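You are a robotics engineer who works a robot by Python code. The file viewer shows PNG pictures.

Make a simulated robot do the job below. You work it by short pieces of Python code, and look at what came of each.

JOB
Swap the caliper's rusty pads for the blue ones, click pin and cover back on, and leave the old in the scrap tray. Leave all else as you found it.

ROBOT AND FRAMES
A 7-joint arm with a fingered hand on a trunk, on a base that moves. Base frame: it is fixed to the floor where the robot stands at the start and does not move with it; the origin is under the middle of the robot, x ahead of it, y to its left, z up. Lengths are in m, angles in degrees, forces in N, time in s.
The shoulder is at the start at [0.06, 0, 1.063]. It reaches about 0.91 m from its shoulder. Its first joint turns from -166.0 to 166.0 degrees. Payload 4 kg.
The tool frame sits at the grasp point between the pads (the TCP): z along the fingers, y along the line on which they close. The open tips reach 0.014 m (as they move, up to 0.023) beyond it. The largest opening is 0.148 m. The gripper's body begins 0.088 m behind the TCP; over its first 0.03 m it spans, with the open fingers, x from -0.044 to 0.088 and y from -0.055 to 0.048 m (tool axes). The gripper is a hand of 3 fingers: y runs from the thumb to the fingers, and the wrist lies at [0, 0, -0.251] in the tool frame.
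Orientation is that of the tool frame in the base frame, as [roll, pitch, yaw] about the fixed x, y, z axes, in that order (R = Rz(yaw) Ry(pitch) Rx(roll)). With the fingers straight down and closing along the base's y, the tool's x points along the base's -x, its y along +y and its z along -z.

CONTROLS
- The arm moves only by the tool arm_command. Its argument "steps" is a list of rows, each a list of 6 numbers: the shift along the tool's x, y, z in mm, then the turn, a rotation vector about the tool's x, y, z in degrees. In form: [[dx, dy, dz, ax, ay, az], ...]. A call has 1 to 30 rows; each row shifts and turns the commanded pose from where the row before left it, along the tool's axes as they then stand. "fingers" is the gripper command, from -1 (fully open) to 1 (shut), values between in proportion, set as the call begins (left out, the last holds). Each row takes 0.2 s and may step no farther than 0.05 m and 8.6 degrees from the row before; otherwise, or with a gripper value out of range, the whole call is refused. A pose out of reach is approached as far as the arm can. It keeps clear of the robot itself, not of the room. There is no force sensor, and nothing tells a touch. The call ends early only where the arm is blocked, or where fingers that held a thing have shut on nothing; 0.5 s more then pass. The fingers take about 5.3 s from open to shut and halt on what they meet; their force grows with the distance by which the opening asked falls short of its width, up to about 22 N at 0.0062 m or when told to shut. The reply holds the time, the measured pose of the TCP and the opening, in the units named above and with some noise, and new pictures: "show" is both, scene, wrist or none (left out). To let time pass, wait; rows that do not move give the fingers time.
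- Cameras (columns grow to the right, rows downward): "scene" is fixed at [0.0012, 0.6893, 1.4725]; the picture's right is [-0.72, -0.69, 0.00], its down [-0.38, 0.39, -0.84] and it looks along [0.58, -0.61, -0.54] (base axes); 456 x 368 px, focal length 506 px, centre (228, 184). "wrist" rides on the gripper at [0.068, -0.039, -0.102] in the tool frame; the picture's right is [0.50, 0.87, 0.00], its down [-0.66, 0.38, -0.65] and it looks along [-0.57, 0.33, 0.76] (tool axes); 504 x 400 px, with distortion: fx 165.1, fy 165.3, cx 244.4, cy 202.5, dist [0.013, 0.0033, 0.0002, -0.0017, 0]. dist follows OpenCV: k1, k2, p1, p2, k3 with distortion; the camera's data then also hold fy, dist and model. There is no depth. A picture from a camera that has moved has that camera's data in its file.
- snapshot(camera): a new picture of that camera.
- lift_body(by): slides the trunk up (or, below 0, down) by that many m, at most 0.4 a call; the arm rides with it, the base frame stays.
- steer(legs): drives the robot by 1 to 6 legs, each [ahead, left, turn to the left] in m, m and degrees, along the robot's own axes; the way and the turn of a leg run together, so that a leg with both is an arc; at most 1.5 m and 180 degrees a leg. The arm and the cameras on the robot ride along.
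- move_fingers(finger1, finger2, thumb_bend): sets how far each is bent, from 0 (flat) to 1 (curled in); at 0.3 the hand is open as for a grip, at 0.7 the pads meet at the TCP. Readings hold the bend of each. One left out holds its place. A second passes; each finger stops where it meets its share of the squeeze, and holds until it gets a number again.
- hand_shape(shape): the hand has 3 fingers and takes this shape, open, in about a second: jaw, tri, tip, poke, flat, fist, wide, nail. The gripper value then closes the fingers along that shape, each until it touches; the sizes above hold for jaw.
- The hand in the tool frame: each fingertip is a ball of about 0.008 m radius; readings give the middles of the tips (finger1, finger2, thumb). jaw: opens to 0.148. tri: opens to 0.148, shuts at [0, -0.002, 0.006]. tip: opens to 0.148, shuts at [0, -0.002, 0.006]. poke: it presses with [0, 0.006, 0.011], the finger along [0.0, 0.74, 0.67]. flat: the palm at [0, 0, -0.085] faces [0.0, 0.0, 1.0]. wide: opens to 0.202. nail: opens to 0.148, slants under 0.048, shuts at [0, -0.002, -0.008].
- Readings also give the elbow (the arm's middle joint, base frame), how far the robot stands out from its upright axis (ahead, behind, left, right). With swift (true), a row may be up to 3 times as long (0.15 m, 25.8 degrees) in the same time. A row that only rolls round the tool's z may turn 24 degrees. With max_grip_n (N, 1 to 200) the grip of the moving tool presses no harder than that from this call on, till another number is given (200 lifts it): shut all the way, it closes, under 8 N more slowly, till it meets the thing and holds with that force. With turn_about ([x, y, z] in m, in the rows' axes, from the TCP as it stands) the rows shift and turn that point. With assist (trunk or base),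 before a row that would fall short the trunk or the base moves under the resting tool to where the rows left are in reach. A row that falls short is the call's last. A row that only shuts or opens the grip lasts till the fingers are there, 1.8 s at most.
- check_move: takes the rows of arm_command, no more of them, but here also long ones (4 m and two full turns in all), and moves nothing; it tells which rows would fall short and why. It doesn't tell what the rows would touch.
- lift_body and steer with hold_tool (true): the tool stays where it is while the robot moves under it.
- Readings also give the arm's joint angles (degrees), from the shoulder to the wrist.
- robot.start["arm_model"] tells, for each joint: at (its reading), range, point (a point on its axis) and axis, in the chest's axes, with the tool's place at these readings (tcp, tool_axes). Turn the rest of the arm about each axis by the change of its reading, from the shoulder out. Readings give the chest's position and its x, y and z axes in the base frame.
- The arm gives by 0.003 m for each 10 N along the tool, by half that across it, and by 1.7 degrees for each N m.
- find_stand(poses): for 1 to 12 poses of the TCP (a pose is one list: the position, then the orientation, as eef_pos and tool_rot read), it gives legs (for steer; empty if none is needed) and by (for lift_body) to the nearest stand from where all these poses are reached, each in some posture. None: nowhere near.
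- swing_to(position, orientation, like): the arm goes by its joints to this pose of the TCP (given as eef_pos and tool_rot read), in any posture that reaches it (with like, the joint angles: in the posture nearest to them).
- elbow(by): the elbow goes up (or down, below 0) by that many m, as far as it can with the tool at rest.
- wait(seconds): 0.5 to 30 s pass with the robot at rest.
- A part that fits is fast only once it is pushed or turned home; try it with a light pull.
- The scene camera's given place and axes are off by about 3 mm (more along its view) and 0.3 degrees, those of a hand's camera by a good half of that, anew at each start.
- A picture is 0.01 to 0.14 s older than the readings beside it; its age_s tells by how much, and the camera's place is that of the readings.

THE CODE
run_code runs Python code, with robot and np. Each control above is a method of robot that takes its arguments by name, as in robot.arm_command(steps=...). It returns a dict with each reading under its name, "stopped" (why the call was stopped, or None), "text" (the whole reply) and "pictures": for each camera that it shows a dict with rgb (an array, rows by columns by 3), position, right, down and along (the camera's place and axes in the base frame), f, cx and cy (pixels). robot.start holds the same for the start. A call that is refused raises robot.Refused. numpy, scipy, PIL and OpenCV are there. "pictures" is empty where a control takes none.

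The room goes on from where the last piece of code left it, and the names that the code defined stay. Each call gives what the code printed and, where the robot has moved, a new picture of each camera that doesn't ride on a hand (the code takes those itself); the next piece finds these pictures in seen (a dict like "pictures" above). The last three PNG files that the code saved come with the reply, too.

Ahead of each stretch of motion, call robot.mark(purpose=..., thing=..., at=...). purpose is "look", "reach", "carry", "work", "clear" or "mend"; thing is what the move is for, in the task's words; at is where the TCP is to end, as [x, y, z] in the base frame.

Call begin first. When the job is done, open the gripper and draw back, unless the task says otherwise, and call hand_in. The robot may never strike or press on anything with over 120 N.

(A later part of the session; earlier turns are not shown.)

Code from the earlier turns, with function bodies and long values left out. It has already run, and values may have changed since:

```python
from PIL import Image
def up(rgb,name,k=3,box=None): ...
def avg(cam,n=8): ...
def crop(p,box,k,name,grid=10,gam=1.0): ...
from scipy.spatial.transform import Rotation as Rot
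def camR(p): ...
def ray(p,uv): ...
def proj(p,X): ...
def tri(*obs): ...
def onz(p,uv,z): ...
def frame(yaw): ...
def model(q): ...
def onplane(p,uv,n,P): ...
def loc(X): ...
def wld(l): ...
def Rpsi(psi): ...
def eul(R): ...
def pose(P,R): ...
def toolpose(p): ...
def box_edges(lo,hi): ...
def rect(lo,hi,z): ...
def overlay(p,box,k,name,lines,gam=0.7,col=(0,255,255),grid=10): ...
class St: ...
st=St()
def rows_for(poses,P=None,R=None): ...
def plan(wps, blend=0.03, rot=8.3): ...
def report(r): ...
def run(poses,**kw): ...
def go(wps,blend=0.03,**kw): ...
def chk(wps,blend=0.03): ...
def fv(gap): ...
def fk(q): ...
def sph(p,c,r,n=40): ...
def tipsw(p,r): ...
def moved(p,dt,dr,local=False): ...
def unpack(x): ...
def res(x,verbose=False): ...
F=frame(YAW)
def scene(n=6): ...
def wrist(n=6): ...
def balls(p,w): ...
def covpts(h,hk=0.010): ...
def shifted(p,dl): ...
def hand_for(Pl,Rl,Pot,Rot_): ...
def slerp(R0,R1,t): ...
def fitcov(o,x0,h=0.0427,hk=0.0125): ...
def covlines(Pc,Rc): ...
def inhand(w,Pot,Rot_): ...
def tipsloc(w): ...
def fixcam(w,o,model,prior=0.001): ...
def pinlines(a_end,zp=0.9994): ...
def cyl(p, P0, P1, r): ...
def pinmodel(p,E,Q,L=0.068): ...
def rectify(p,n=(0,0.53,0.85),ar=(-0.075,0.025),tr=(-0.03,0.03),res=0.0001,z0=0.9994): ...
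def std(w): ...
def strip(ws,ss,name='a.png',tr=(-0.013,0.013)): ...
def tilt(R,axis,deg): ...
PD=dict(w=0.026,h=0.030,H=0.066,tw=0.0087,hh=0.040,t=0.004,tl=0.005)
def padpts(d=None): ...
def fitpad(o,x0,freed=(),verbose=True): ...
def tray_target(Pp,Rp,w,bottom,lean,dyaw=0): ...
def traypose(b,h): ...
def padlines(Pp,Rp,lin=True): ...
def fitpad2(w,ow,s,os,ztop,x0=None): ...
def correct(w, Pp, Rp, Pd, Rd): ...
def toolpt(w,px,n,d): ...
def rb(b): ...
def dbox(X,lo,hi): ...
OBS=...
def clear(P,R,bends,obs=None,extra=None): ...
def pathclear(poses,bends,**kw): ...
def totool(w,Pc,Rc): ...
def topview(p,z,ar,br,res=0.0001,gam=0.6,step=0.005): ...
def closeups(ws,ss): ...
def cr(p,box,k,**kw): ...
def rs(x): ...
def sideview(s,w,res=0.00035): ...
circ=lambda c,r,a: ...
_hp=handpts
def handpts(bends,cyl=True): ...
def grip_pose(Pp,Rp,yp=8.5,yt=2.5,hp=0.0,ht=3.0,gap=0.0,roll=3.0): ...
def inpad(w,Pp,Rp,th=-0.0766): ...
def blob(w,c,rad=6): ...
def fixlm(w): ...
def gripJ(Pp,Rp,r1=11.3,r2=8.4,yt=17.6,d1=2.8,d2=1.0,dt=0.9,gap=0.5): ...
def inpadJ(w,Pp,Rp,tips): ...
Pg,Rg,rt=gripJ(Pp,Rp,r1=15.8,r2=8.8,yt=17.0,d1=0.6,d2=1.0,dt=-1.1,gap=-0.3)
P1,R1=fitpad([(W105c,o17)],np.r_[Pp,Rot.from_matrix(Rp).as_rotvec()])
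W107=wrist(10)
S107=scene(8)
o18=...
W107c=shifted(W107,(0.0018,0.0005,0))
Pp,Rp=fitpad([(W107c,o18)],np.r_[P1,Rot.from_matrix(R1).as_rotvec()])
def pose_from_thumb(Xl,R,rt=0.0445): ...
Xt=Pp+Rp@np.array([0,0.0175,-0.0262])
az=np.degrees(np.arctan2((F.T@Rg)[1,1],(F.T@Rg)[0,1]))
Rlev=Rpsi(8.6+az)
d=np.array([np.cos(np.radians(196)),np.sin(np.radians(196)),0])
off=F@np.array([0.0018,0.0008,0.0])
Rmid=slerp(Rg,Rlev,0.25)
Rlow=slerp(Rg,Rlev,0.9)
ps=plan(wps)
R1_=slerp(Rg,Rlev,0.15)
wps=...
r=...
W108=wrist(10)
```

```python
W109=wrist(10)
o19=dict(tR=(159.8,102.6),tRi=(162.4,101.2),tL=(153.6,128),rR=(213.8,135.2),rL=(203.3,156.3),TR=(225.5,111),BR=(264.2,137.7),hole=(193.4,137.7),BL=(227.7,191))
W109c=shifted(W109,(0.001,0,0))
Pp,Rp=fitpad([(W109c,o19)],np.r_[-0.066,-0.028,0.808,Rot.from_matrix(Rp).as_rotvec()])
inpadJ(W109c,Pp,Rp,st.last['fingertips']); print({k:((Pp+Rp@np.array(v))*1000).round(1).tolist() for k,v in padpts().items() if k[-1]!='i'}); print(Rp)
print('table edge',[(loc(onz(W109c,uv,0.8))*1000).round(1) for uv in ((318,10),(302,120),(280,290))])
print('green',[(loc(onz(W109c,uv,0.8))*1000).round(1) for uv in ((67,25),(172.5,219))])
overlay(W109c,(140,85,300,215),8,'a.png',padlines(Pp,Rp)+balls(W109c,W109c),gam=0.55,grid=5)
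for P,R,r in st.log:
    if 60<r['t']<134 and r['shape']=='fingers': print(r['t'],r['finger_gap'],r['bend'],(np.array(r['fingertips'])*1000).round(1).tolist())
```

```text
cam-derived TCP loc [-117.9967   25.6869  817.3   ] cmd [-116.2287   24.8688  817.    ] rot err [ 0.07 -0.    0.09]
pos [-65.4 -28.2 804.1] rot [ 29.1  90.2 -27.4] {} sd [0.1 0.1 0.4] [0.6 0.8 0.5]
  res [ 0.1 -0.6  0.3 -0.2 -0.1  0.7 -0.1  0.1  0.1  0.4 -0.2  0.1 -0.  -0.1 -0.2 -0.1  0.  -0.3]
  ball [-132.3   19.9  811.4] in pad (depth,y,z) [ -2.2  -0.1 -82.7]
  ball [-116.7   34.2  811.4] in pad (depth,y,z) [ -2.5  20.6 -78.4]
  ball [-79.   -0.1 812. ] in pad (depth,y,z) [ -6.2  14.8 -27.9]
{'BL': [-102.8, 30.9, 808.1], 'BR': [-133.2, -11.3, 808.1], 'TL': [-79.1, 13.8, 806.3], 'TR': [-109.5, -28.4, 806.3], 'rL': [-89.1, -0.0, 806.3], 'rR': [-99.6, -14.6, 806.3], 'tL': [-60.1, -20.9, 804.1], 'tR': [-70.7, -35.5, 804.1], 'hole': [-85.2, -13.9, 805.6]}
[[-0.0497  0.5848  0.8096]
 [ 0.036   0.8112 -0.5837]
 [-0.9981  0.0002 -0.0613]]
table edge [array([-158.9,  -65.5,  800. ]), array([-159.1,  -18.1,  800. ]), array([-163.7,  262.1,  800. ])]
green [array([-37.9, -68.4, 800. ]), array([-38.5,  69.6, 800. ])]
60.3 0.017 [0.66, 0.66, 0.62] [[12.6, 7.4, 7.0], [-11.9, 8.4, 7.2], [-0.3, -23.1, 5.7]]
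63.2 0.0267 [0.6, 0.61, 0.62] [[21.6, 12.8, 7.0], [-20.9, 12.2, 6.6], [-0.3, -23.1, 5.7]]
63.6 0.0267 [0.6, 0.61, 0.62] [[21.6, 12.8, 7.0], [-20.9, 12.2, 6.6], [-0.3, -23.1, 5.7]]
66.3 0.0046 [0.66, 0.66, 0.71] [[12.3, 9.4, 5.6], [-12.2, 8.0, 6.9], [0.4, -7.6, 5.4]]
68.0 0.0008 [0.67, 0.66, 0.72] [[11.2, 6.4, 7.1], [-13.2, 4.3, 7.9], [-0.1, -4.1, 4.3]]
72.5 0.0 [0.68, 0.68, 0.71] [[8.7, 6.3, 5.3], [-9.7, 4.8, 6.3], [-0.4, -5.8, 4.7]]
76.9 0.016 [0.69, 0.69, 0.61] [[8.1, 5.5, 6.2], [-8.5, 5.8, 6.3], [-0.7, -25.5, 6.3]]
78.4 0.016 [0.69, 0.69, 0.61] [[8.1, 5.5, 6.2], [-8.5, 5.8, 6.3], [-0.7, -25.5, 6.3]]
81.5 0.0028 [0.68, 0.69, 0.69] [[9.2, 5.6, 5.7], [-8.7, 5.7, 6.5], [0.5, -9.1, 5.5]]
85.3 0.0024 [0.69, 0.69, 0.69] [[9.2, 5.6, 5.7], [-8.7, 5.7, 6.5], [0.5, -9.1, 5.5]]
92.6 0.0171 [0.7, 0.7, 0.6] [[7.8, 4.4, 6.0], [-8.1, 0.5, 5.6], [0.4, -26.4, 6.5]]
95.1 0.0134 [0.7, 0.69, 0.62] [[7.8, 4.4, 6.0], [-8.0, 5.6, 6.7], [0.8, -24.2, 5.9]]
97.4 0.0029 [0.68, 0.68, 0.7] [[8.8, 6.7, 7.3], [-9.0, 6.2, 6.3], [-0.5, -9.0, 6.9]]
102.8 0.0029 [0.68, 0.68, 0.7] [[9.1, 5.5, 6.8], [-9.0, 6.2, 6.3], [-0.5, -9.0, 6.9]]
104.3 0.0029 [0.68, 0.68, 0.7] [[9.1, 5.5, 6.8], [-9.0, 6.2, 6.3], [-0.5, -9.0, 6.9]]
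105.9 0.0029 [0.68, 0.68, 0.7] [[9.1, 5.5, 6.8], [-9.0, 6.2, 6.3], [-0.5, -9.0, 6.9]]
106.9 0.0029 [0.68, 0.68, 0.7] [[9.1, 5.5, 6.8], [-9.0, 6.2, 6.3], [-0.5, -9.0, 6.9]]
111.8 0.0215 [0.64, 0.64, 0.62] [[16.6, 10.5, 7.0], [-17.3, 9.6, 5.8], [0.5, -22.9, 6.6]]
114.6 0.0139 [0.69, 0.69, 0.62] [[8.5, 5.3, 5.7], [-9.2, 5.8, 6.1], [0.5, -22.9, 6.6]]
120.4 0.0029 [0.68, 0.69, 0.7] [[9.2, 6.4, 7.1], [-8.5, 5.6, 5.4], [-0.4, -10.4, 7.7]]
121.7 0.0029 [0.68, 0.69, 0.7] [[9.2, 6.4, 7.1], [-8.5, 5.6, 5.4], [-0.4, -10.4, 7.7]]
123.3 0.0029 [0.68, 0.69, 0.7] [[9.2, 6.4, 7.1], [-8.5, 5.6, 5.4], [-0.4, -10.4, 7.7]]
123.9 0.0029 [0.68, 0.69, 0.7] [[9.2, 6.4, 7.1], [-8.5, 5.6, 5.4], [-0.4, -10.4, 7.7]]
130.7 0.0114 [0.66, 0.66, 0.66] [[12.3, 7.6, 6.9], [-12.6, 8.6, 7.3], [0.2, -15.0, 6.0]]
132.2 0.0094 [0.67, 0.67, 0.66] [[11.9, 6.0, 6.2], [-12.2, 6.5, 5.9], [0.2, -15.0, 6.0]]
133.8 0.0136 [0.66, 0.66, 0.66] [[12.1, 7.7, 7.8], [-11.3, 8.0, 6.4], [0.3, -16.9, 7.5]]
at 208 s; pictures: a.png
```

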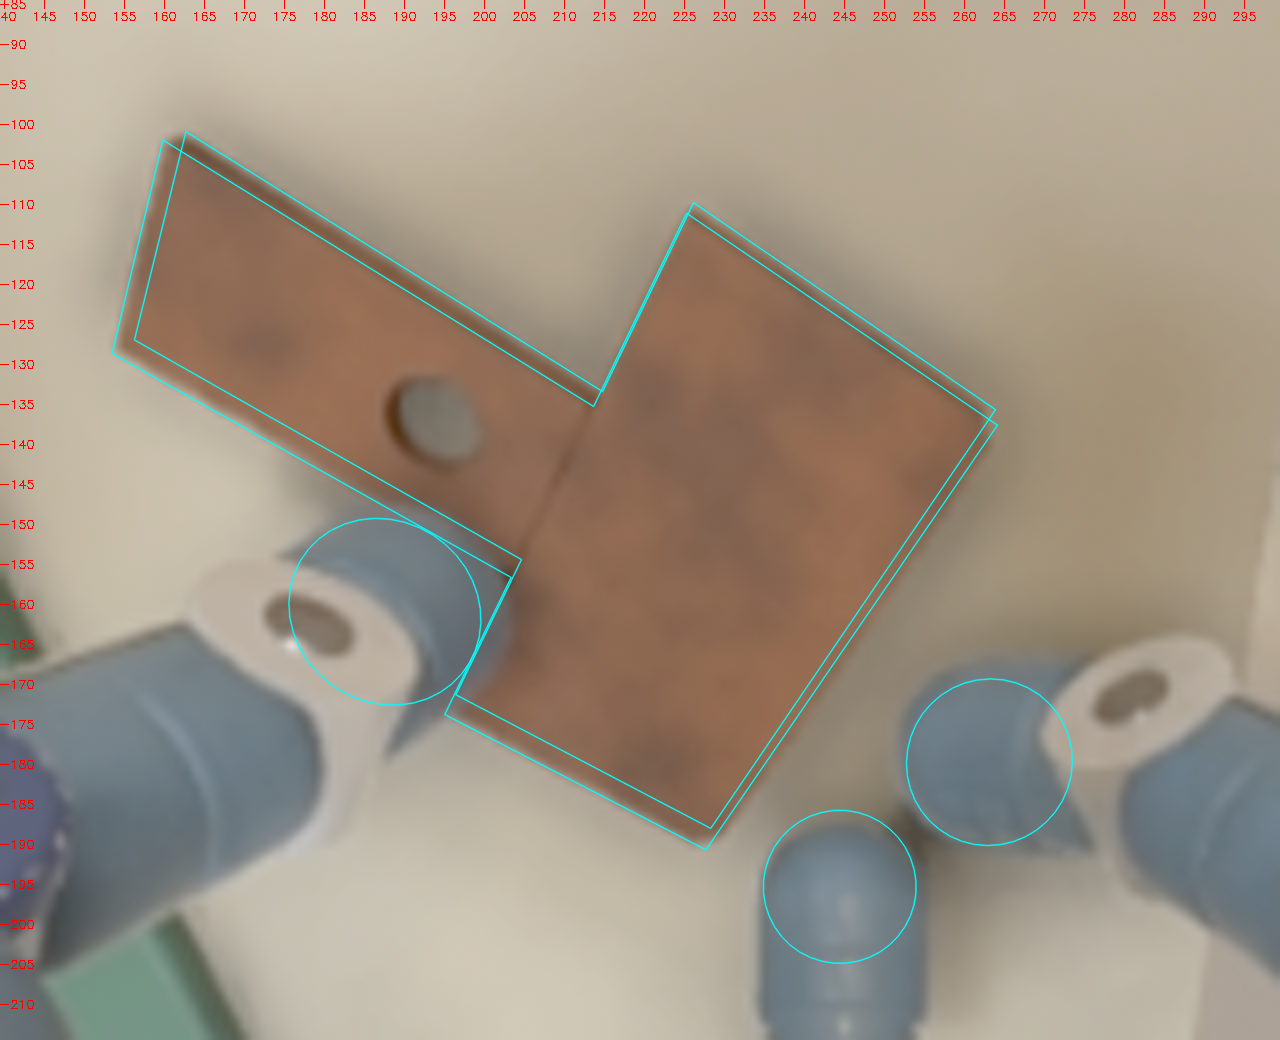

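```python
T=wld([-0.103,0.003,0.834])
robot.mark(purpose='mend',thing='fallen rusty pad',at=list(T))
r=go([(st.P+F@np.array([0.001,0.0005,0.013]),st.R,0.006,0.004),(T,st.R,0.012)])
r=robot.move_fingers(finger1=0.50,finger2=0.50); st.last=r; report(r)
W110=wrist(10)
overlay(shifted(W110,(0.001,0,0)),(140,85,330,235),7,'a.png',padlines(Pp,Rp),gam=0.55,grid=5)
Image.fromarray(cr(W110,(180,100,300,210),11,gam=0.55,grid=5)).save('b.png')
```

```text
t 210.1 stop None loc [-106.0522    3.0715  835.    ] err mm [-3.0522  0.0715  1.    ] rot err [0.2  0.11 0.06]
  gap 0.0401 bend [0.66, 0.69, 0.5] tips [[13.4, 9.4, 5.9], [-7.2, 4.6, 5.9], [0.3, -45.7, 5.8]] q [-15.4, 24.6, 5.9, 127.6, -4.8, 28.1, -129.7] trunk [-0.498, 0.092]
t 211.3 stop None loc [-106.0671    2.9726  835.    ] err mm [-3.0671 -0.0274  1.    ] rot err [0.2  0.11 0.06]
  gap 0.0459 bend [0.62, 0.65, 0.5] tips [[21.2, 11.7, 4.6], [-15.6, 9.1, 5.4], [0.3, -45.7, 5.8]] q [-15.4, 24.6, 5.9, 127.6, -4.9, 28.1, -129.6] trunk [-0.498, 0.092]
cam-derived TCP loc [-105.3229    2.1868  835.1249] cmd [-103.    3.  834.] rot err [-0.04  0.16  0.02]
at 211 s; pictures: scene, a.png, b.png
```

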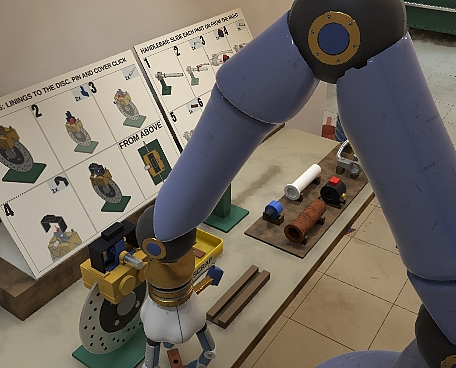

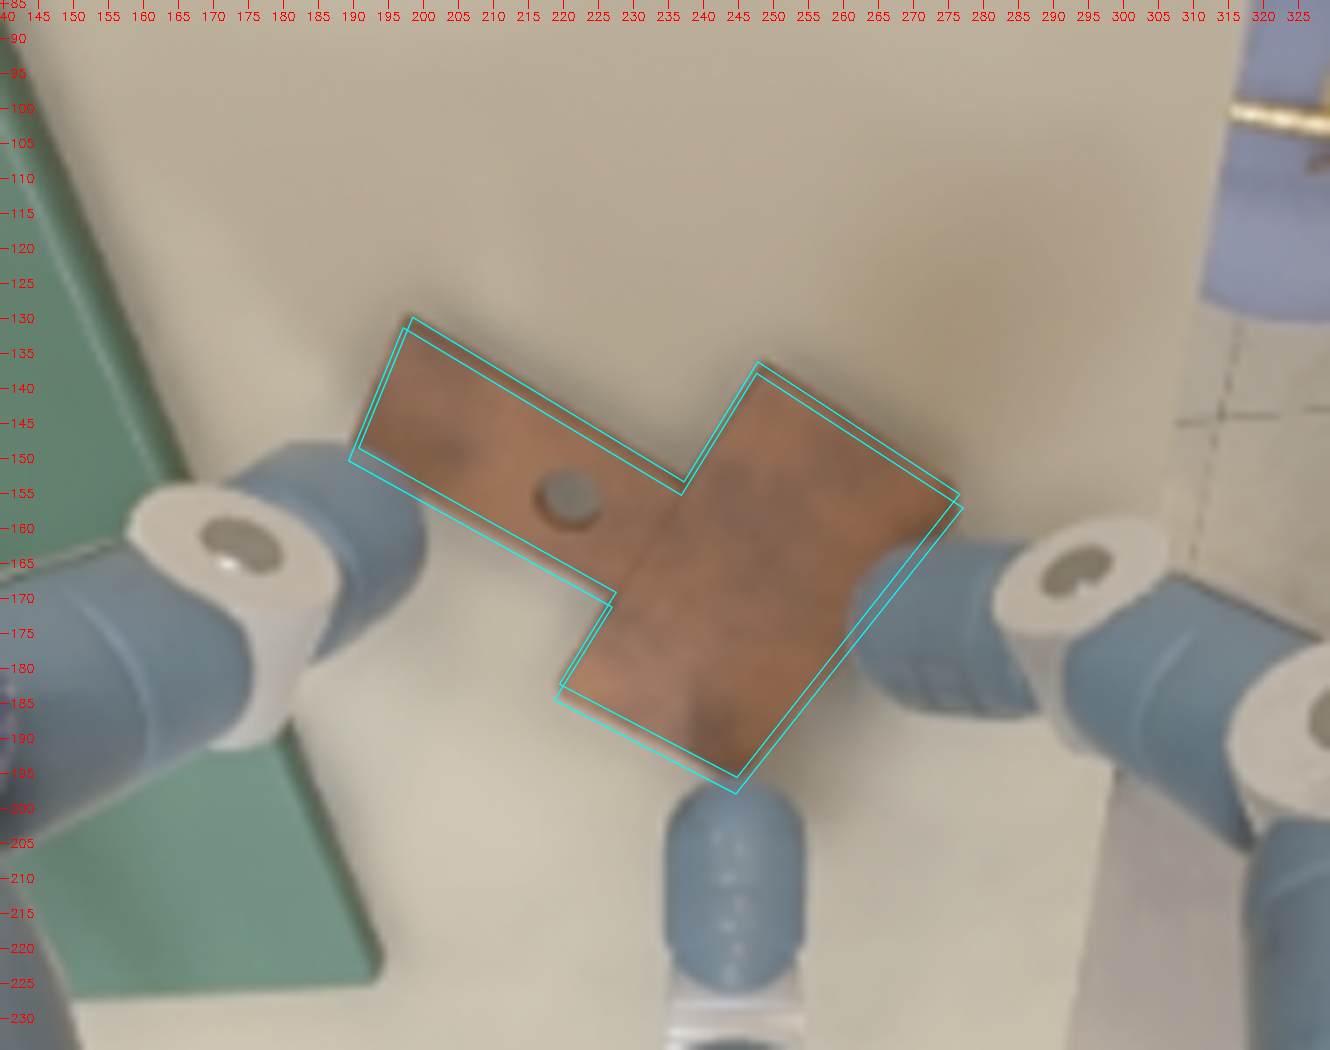

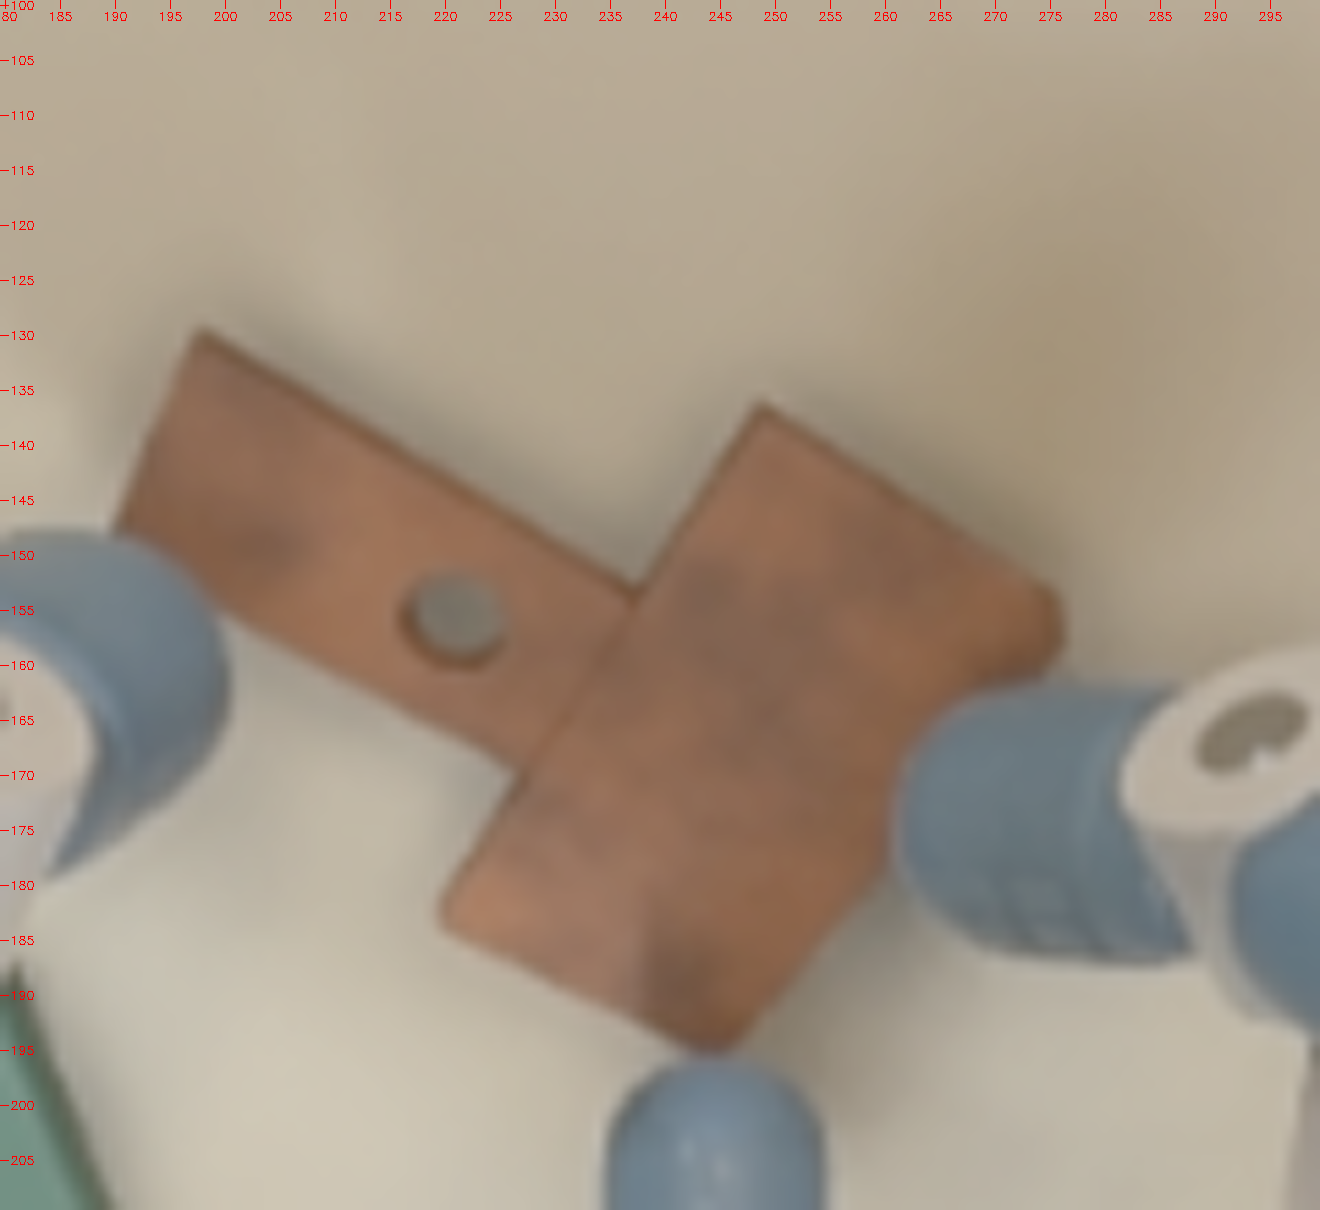

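```python
import inspect
W113=wrist(10); S113=scene(8)
print({k:v for k,v in robot.snapshot(camera='wrist').items() if k not in ('pictures','text')})
crop(W113,(0,0,504,400),2,'a.png',grid=50,gam=0.7)
overlay(W113,(170,100,320,220),7,'b.png',padlines(Pp,Rp))
crop(S113,(0,0,456,368),2,'c.png',grid=50,gam=0.8)
print(OBS); print(PD)
```

```text
cam-derived TCP loc [-105.3229    2.1868  835.1249] cmd [-103.    3.  834.] rot err [-0.04  0.16  0.02]
{'stopped': None, 'taken': ''}
{'body': ((-0.036, -0.0405, 0.947), (0.036, 0.0405, 0.9915)), 'pin': ((-0.0472, -0.008, 0.99), (0.025, 0.008, 1.0075)), 'tabs': ((-0.012, -0.009, 0.99), (0.012, 0.009, 1.0255)), 'nip': ((0.02, -0.035, 0.99), (0.028, -0.027, 1.007)), 'green': ((-0.0372, -0.069, 0.8), (0.059, 0.069, 0.808)), 'table': ((-0.16, -1, 0.7), (0.3, 0.6, 0.8)), 'ring': ((-0.128, 0.131, 0.8), (-0.068, 0.191, 0.815)), 'spring': ((0.1, 0.18, 0.8), (0.16, 0.24, 0.96)), 'rack': ((-0.107, -0.27, 0.8), (-0.07, -0.115, 0.82)), 't1': ((0.004, -0.282, 0.8), (0.008, -0.126, 0.828)), 't2': ((0.114, -0.282, 0.8), (0.118, -0.126, 0.828)), 't3': ((0.004, -0.13, 0.8), (0.118, -0.126, 0.828)), 't4': ((0.004, -0.282, 0.8), (0.118, -0.278, 0.828)), 'board': ((0.16, -1, 0.8), (0.3, 0.1, 1.05)), 'cover': ((-0.0126, -0.0352, 0.99), (0.0126, 0.0352, 1.03)), 'knob': ((-0.006, -0.015, 1.03), (0.006, 0.015, 1.042)), 'hub': ((-0.008, -0.035, 0.865), (0.05, 0.035, 0.935))}
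{'w': 0.026, 'h': 0.0293, 'H': 0.065, 'tw': 0.009, 'hh': 0.0405, 't': 0.004, 'tl': 0.005}
at 211 s; pictures: a.png, b.png, c.png
```

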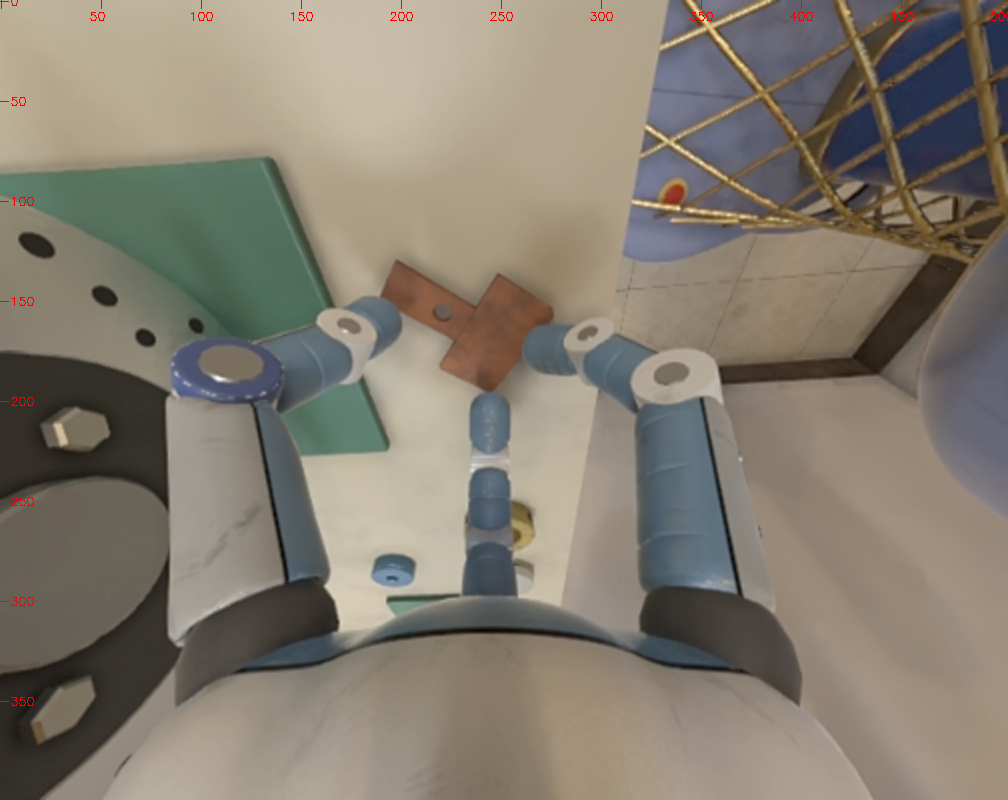

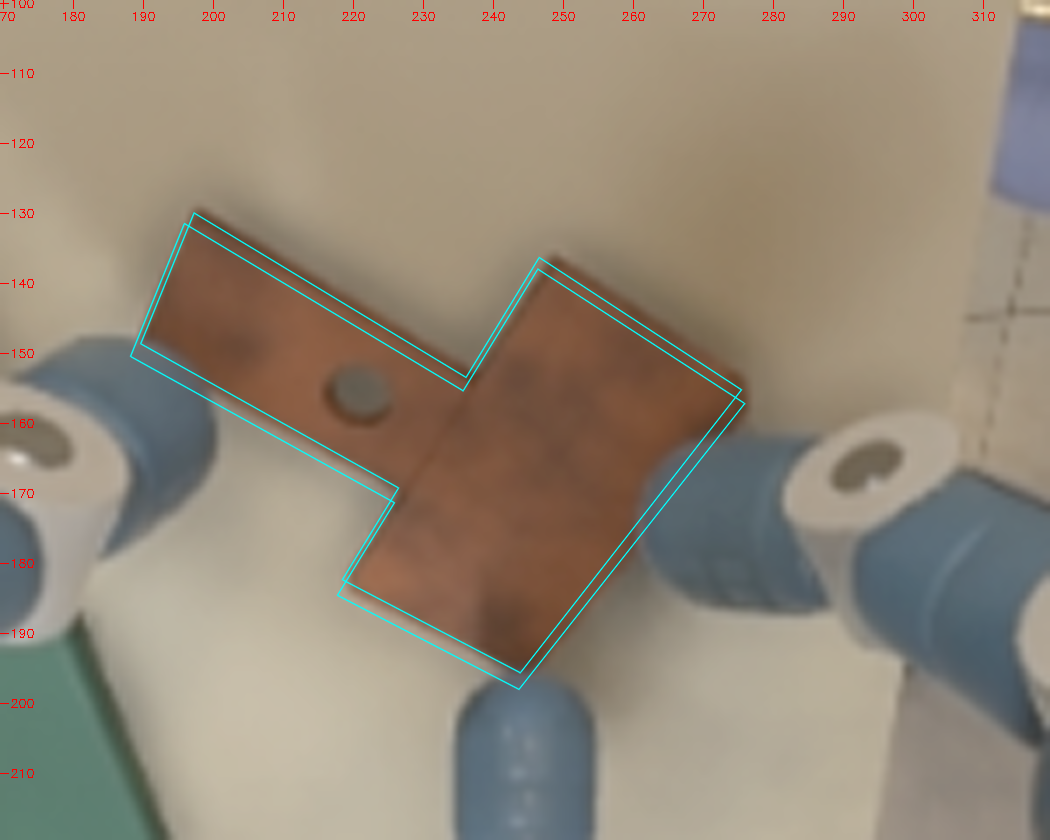

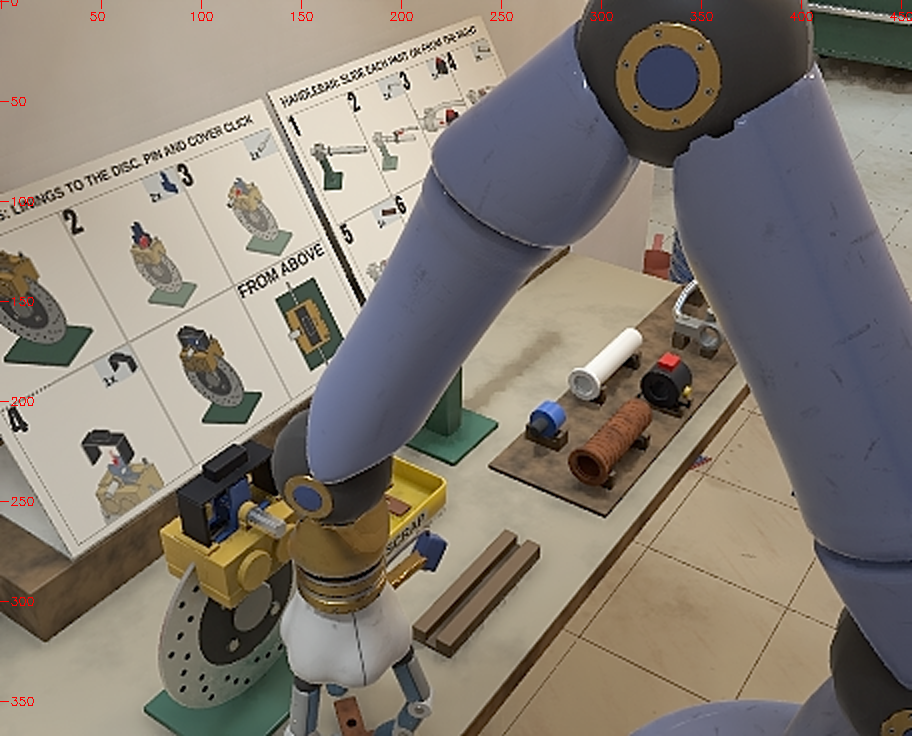

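```python
crop(W113,(180,115,290,205),10,'a.png',grid=5,gam=0.7)
overlay(S113,(150,325,210,368),16,'b.png',padlines(Pp,Rp),grid=5)
crop(S113,(150,325,210,368),16,'c.png',grid=5,gam=0.7)
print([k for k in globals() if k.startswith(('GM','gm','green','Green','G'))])
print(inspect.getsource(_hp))
```

```text
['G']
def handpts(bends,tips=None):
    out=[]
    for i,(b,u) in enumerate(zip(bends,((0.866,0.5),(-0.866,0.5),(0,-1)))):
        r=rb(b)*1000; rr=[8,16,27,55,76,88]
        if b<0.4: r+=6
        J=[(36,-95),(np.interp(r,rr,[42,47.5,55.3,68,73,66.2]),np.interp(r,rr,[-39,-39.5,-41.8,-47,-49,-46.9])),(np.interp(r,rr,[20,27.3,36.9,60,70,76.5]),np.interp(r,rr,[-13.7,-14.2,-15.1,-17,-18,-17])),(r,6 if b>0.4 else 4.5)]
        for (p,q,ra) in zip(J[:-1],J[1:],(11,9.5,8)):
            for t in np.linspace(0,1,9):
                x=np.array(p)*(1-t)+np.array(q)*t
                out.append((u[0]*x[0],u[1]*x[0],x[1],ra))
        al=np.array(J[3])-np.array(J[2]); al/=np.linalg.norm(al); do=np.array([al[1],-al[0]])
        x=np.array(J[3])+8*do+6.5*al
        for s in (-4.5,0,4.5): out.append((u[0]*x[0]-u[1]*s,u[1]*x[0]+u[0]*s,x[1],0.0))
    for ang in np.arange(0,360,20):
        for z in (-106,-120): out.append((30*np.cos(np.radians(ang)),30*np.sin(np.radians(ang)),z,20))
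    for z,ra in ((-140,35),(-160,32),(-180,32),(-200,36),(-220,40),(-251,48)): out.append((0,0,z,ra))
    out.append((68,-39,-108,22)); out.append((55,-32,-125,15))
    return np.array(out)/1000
at 211 s; pictures: a.png, b.png, c.png
```

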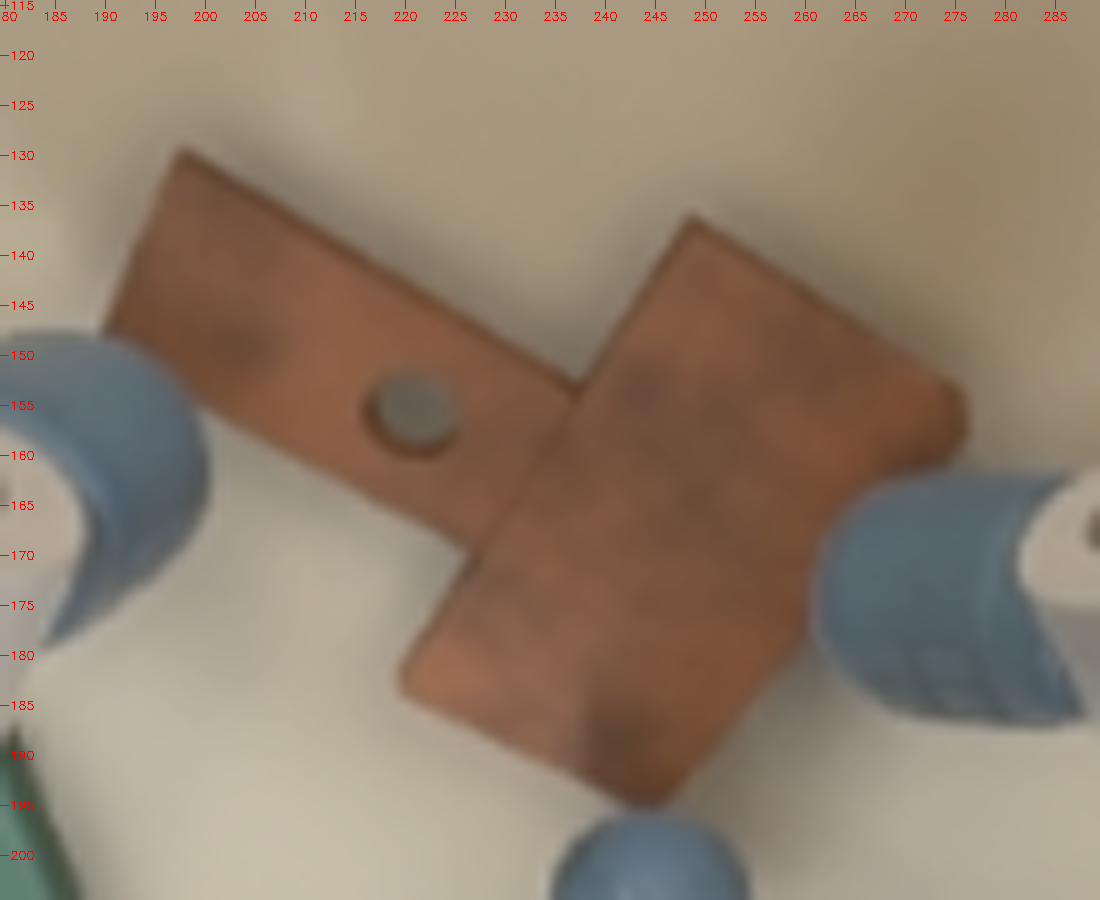

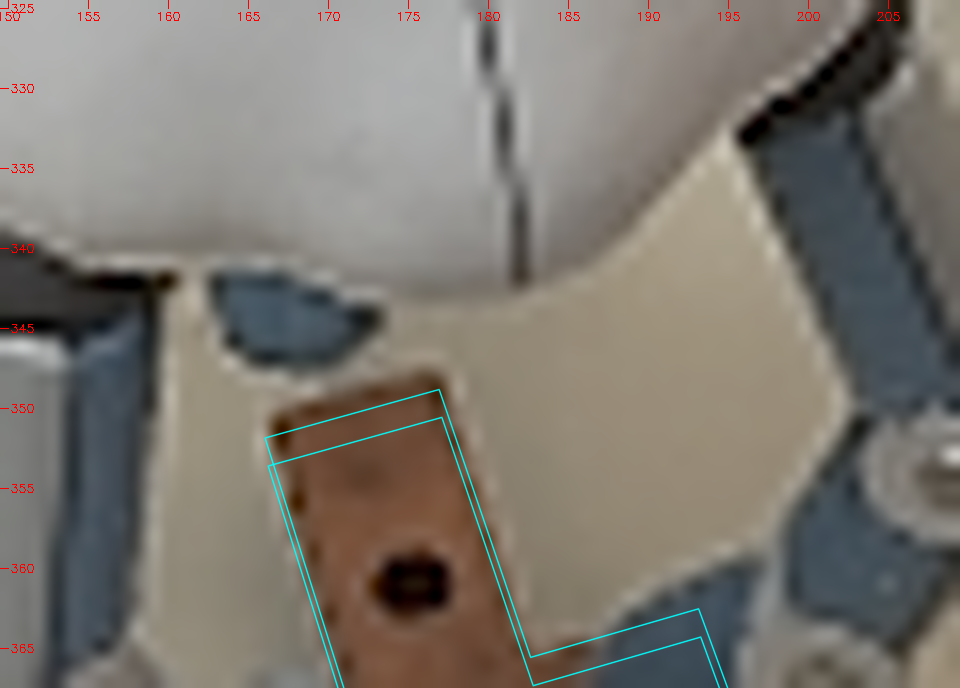

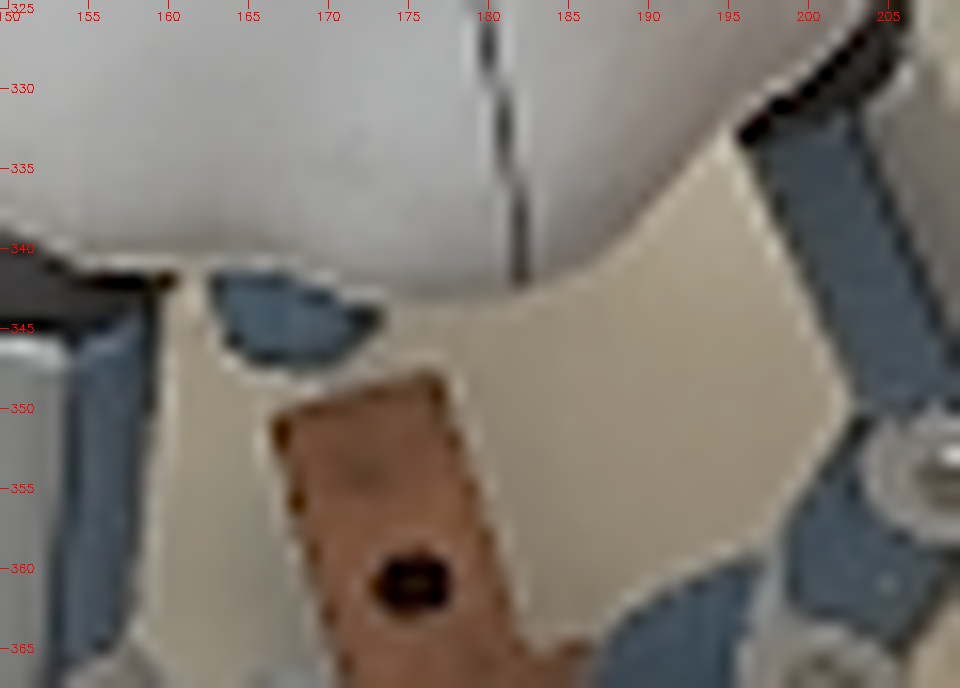

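```python
w=shifted(W113,(0.001,0,0))
ow=dict(tR=(197.0,130.6),rR=(237.2,154.5),rL=(226.7,170),TR=(248.3,136.8),TL=(218.7,183.7),BR=(277.6,156),BL=(245,197),hole=(220.6,156),tRi=(197.7,128.9),TRi=(248.6,135.4))
os_=dict(tL=(166.3,350.3),tR=(177.1,347.5),hole=(175.2,360.9),rR=(182.4,365))
Pp2,Rp2=fitpad([(w,ow),(S113,os_)],np.r_[Pp,Rot.from_matrix(Rp).as_rotvec()])
m=padpts()
for k in ('tL','tR','TL','TR','BL','BR'): print(k,((Pp2+Rp2@np.array(m[k]))*1000).round(1))
print('az',np.degrees(np.arctan2(Rp2[1,2],Rp2[0,2])),'slope',np.degrees(np.arcsin(Rp2[2,2])),np.degrees(np.arcsin(Rp2[2,1])))
Pp3,Rp3=fitpad([(w,ow)],np.r_[Pp,Rot.from_matrix(Rp).as_rotvec()])
for k in ('tL','tR','TL','TR','BL','BR'): print(k,((Pp3+Rp3@np.array(m[k]))*1000).round(1))
print('az',np.degrees(np.arctan2(Rp3[1,2],Rp3[0,2])),'slope',np.degrees(np.arcsin(Rp3[2,2])),np.degrees(np.arcsin(Rp3[2,1])))
```

```text
pos [-65.8 -29.4 806.1] rot [ 28.5  87.9 -28.3] {} sd [0.1 0.2 0.4] [0.6 0.8 0.5]
  res [-0.3  0.  -0.  -0.   0.3  0.5 -0.1  0.2 -0.   0.1 -0.1 -0.  -0.3 -0.3 -0.3  0.3  0.2  0.  -0.5 -0.2  0.4  0.3  0.5  0.1  0.6  0.1  0.8  0. ]
tL [-60.5 -22.1 806.1]
tR [-71.1 -36.6 806.2]
TL [-79.3  12.7 806.7]
TR [-110.   -29.3  807. ]
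BL [-102.9   30.   807.3]
BR [-133.6  -12.   807.6]
az -36.188083676070946 slope -1.1309204264844561 -0.28463144912625826
pos [-65.9 -29.5 806.2] rot [ 28.5  88.1 -28.4] {} sd [0.2 0.3 0.8] [0.6 1.  0.5]
  res [-0.2 -0.1  0.1 -0.1  0.4  0.5 -0.   0.1  0.   0.   0.1  0.  -0.3 -0.2 -0.2  0.2  0.3 -0.1 -0.3 -0.3]
tL [-60.6 -22.2 806.1]
tR [-71.3 -36.8 806.2]
TL [-79.4  12.6 806.8]
TR [-110.1  -29.4  807.2]
BL [-103.    29.9  807.5]
BR [-133.7  -12.1  807.8]
az -36.20119514847689 slope -1.319484450014284 -0.40458335261462597
at 211 s; pictures: none, as the robot has not moved
```

```python
Pp,Rp=Pp2,Rp2
R0=Rpsi(180-36.2+8.6)
for td in (0,3,5):
    Rg=tilt(R0,R0[:,0],td)
    if (F.T@(-Rg[:,2]))[0]>1e-6: Rg=tilt(R0,R0[:,0],-td)
    M=Pp+Rp@np.array([0,0,-0.045]); M[2]=0.8082
    Pg=wld(M)-Rg@np.array([0,0.0185,0.006])
    print(td,'TCP',(loc(Pg)*1000).round(1),'up axis',(F.T@(-Rg[:,2])).round(3))
    d=clear(Pg,Rg,(0.5,0.5,0.505)); print({k:round(v*1000,1) for k,v in sorted(d.items(),key=lambda kv:kv[1])[:7]})
    for v in ((0.039,0.0225,0.006),(-0.039,0.0225,0.006),(0,-0.0457,0.006)):
        X=loc(Pg+Rg@np.array(v)); print('   ',(X*1000).round(1),(Rp.T@(X-Pp)*1000).round(1))
```

```text
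0 TCP [-87.2 -13.7 814.2] up axis [0. 0. 1.]
{'table': np.float64(-0.4), 'pin': np.float64(5.0), 'green': np.float64(6.1), 'body': np.float64(6.5), 'hub': np.float64(22.1), 'disc': np.float64(23.3), 'cover': np.float64(34.5)}
    [-128.4  -31.9  808.2] [ -0.9 -39.  -49. ]
    [-82.3  31.  808.2] [ -1.3  39.  -49. ]
    [-50.3 -40.7 808.2] [-2.4 -0.  19.2]
3 TCP [-87.5 -13.5 815.2] up axis [-0.042  0.031  0.999]
{'table': np.float64(-0.9), 'green': np.float64(6.9), 'body': np.float64(12.5), 'pin': np.float64(13.3), 'hub': np.float64(22.8), 'disc': np.float64(25.6), 'cover': np.float64(44.3)}
    [-128.4  -31.9  808. ] [ -0.7 -39.  -49. ]
    [-82.3  31.  808. ] [ -1.1  39.  -49. ]
    [-50.4 -40.7 811.6] [-5.8 -0.  19. ]
5 TCP [-87.7 -13.4 815.8] up axis [-0.07   0.051  0.996]
{'table': np.float64(-1.2), 'green': np.float64(6.8), 'body': np.float64(15.9), 'pin': np.float64(19.1), 'hub': np.float64(23.8), 'disc': np.float64(27.2), 'cover': np.float64(50.7)}
    [-128.4  -31.9  807.9] [ -0.5 -39.  -49. ]
    [-82.3  31.  807.9] [ -0.9  39.  -49. ]
    [-50.5 -40.6 813.8] [-8.  -0.1 18.8]
at 211 s; pictures: none, as the robot has not moved
```

```python
Rg=tilt(R0,R0[:,0],3)
if (F.T@(-Rg[:,2]))[0]>0: Rg=tilt(R0,R0[:,0],-3)
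M=Pp+Rp@np.array([0,0,-0.045]); M[2]=0.8085
Pg=wld(M)-Rg@np.array([0,0.0185,0.006])
off=F@np.array([-0.0013,-0.0008,0.0006])
robot.mark(purpose='mend',thing='fallen rusty pad',at=Pg.tolist())
r=go([(Pg-off+np.array([0,0,0.013]),Rg,0.004)])
W114=wrist(8); w=shifted(W114,(0.001,0,0))
inpadJ(w,Pp,Rp,r['fingertips'])
overlay(w,(160,100,340,240),6,'a.png',padlines(Pp,Rp))
```

```text
t 213.2 stop None loc [-89.5122 -13.2857 827.8   ] err mm [-3.3189 -0.545  -0.06  ] rot err [-0.04  0.28  0.2 ]
  gap 0.0629 bend [0.5, 0.51, 0.5] tips [[38.8, 21.8, 6.1], [-36.9, 20.8, 5.7], [0.3, -45.7, 5.8]] q [-16.8, 26.2, 2.7, 126.6, -7.8, 25.6, -126.8] trunk [-0.498, 0.092]
cam-derived TCP loc [-89.1301 -13.319  827.3863] cmd [-86.1933 -12.7407 827.86  ] rot err [-0.13  0.17  0.14]
  ball [-128.3  -32.1  820.3] in pad (depth,y,z) [-13.  -39.1 -49.1]
  ball [-83.   28.5 820.5] in pad (depth,y,z) [-13.6  36.6 -48.3]
  ball [-51.2 -40.6 823.9] in pad (depth,y,z) [-18.2  -0.5  18.1]
at 213 s; pictures: scene, a.png
```

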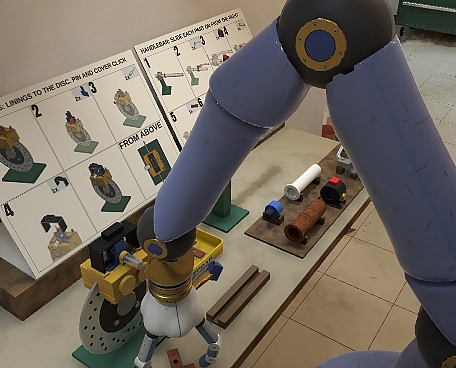

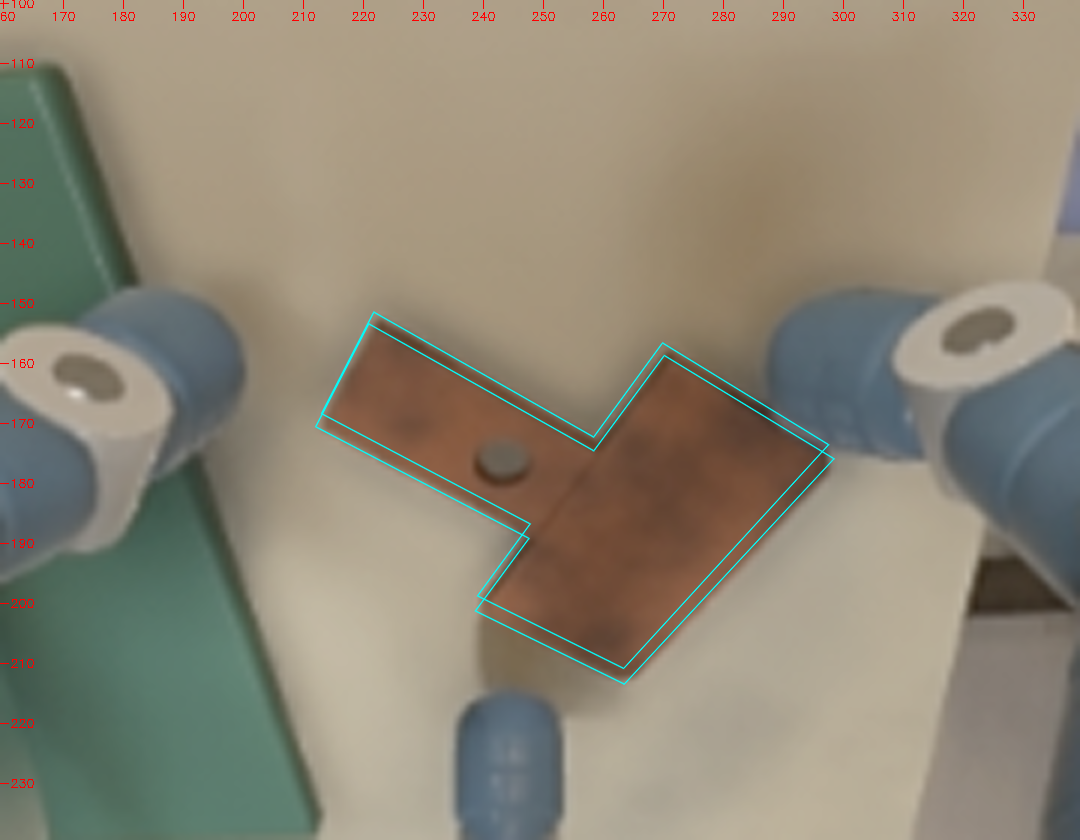

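```python
robot.mark(purpose='mend',thing='fallen rusty pad',at=Pg.tolist())
off=F@np.array([-0.0022,-0.0006,0.0004])
r=go([(Pg-off,Rg,0.004)])
W115=wrist(8); w=shifted(W115,(0.0005,0,0))
inpadJ(w,Pp,Rp,r['fingertips'])
overlay(w,(160,100,340,250),6,'a.png',padlines(Pp,Rp))
crop(w,(200,140,330,250),8,'b.png',grid=5,gam=0.7)
```

```text
t 214.7 stop None loc [-87.7117 -12.7489 817.1   ] err mm [-2.4184  0.1918  2.04  ] rot err [0.1 0.3 0.2]
  gap 0.0626 bend [0.5, 0.51, 0.5] tips [[38.8, 21.8, 6.1], [-38.1, 21.3, 6.7], [0.3, -45.7, 5.8]] q [-16.8, 28.1, 2.6, 126.5, -8.1, 23.9, -126.5] trunk [-0.498, 0.092]
cam-derived TCP loc [-88.4094 -13.9946 816.4571] cmd [-85.2933 -12.9407 815.06  ] rot err [0.03 0.33 0.18]
  ball [-128.1  -32.8  809.4] in pad (depth,y,z) [ -2.2 -39.5 -48.3]
  ball [-82.5  29.1 808.6] in pad (depth,y,z) [ -1.7  37.4 -48. ]
  ball [-50.9 -41.3 812.8] in pad (depth,y,z) [-7.1 -0.8 18.9]
at 215 s; pictures: scene, a.png, b.png
```

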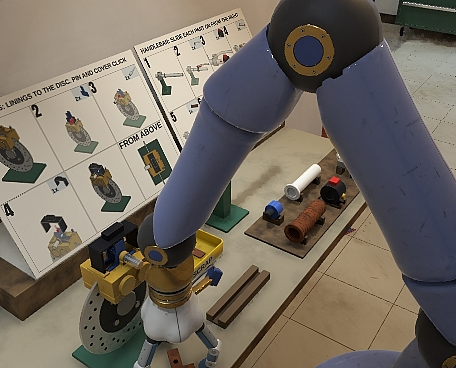

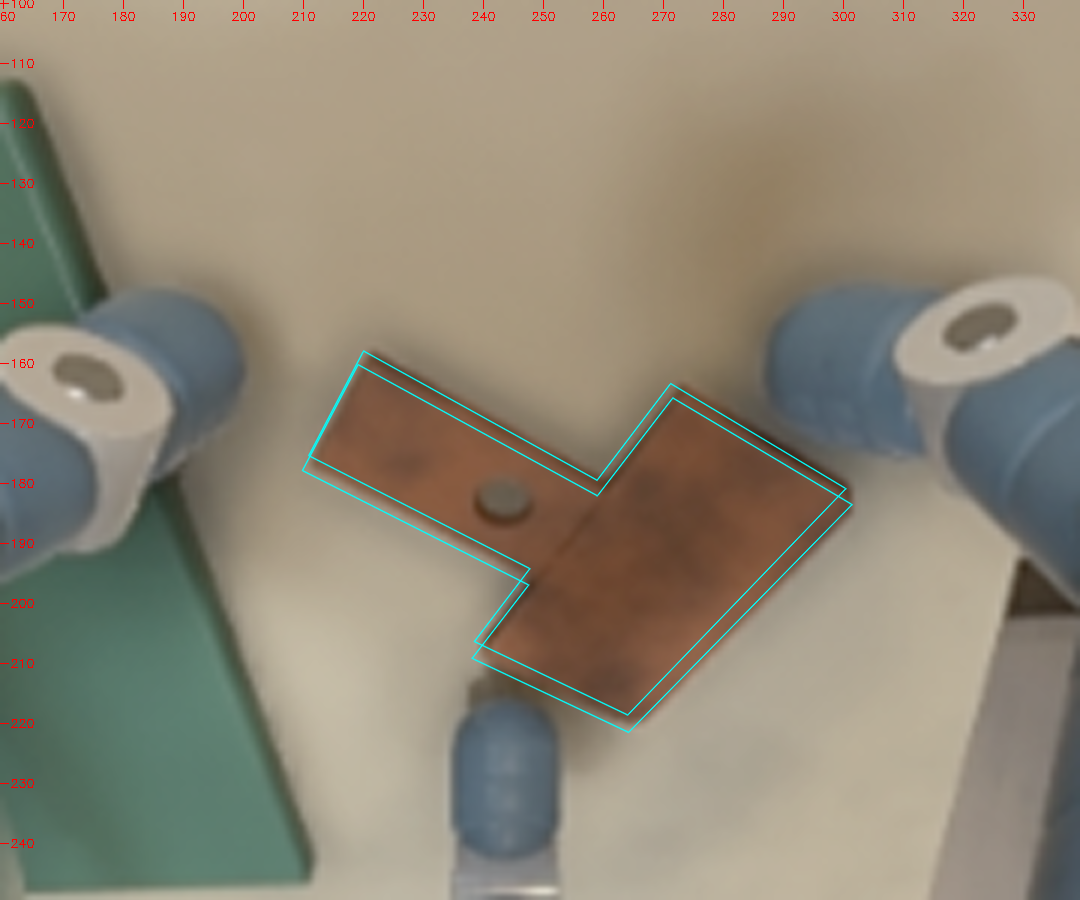

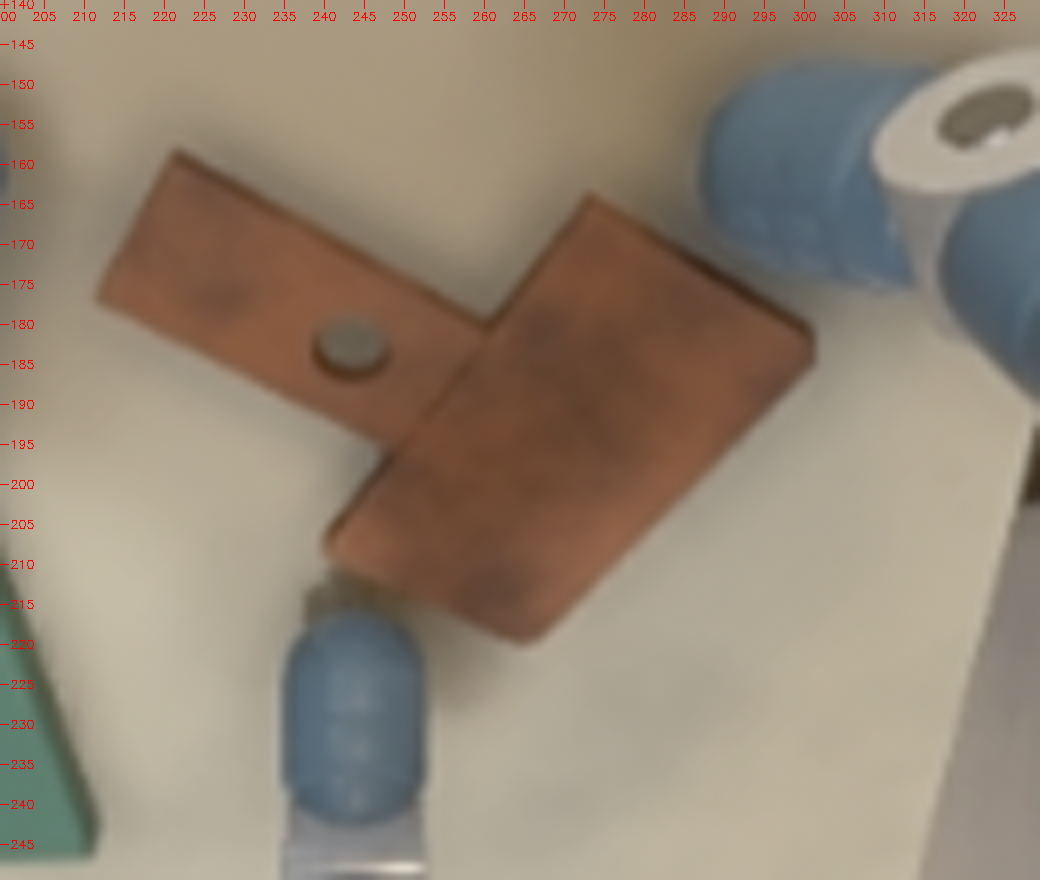

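```python
robot.mark(purpose='mend',thing='fallen rusty pad',at=Pg.tolist())
r=robot.move_fingers(finger1=0.572,finger2=0.572); st.last=r; report(r); print(r['text'][:400])
W116=wrist(8); w=shifted(W116,(0.001,0,0))
inpadJ(w,Pp,Rp,r['fingertips'])
overlay(w,(160,100,340,250),6,'a.png',padlines(Pp,Rp))
crop(w,(200,140,330,250),8,'b.png',grid=5,gam=0.7)
```

```text
t 215.6 stop None loc [-87.4691 -12.4822 817.5   ] err mm [-2.1758  0.4585  2.44  ] rot err [0.04 0.22 0.1 ]
  gap 0.0618 bend [0.51, 0.51, 0.5] tips [[36.6, 22.2, 6.4], [-36.7, 21.9, 5.5], [0.3, -45.7, 5.8]] q [-16.7, 28.0, 2.7, 126.4, -8.1, 24.1, -126.5] trunk [-0.498, 0.092]
t: 215.6
eef_pos: [0.4145, 0.3675, 0.8175]
tool_rot: [-177.2, -0.1, -117.5]
finger_gap: 0.0618
shape: fingers
bend: [0.51, 0.51, 0.5]
fingertips: [[0.0366, 0.0222, 0.0064], [-0.0367, 0.0219, 0.0055], [0.0003, -0.0457, 0.0058]]
joint angles: [-16.7, 28.0, 2.7, 126.4, -8.1, 24.1, -126.5]
elbow: [0.2414, 0.3119, 1.3416]
trunk travel left (down, up): [-0.498, 0.092]
robot x, y, heading: [0.0058, 0.256
cam-derived TCP loc [-88.1495 -13.6464 816.8443] cmd [-85.2933 -12.9407 815.06  ] rot err [0.03 0.39 0.18]
  ball [-126.4  -30.4  809.5] in pad (depth,y,z) [ -2.3 -36.6 -48.3]
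  ball [-83.1  28.7 810.2] in pad (depth,y,z) [ -3.3  36.7 -48.3]
  ball [-50.2 -40.9 813.2] in pad (depth,y,z) [-7.4 -0.1 19.3]
at 216 s; pictures: scene, a.png, b.png
```

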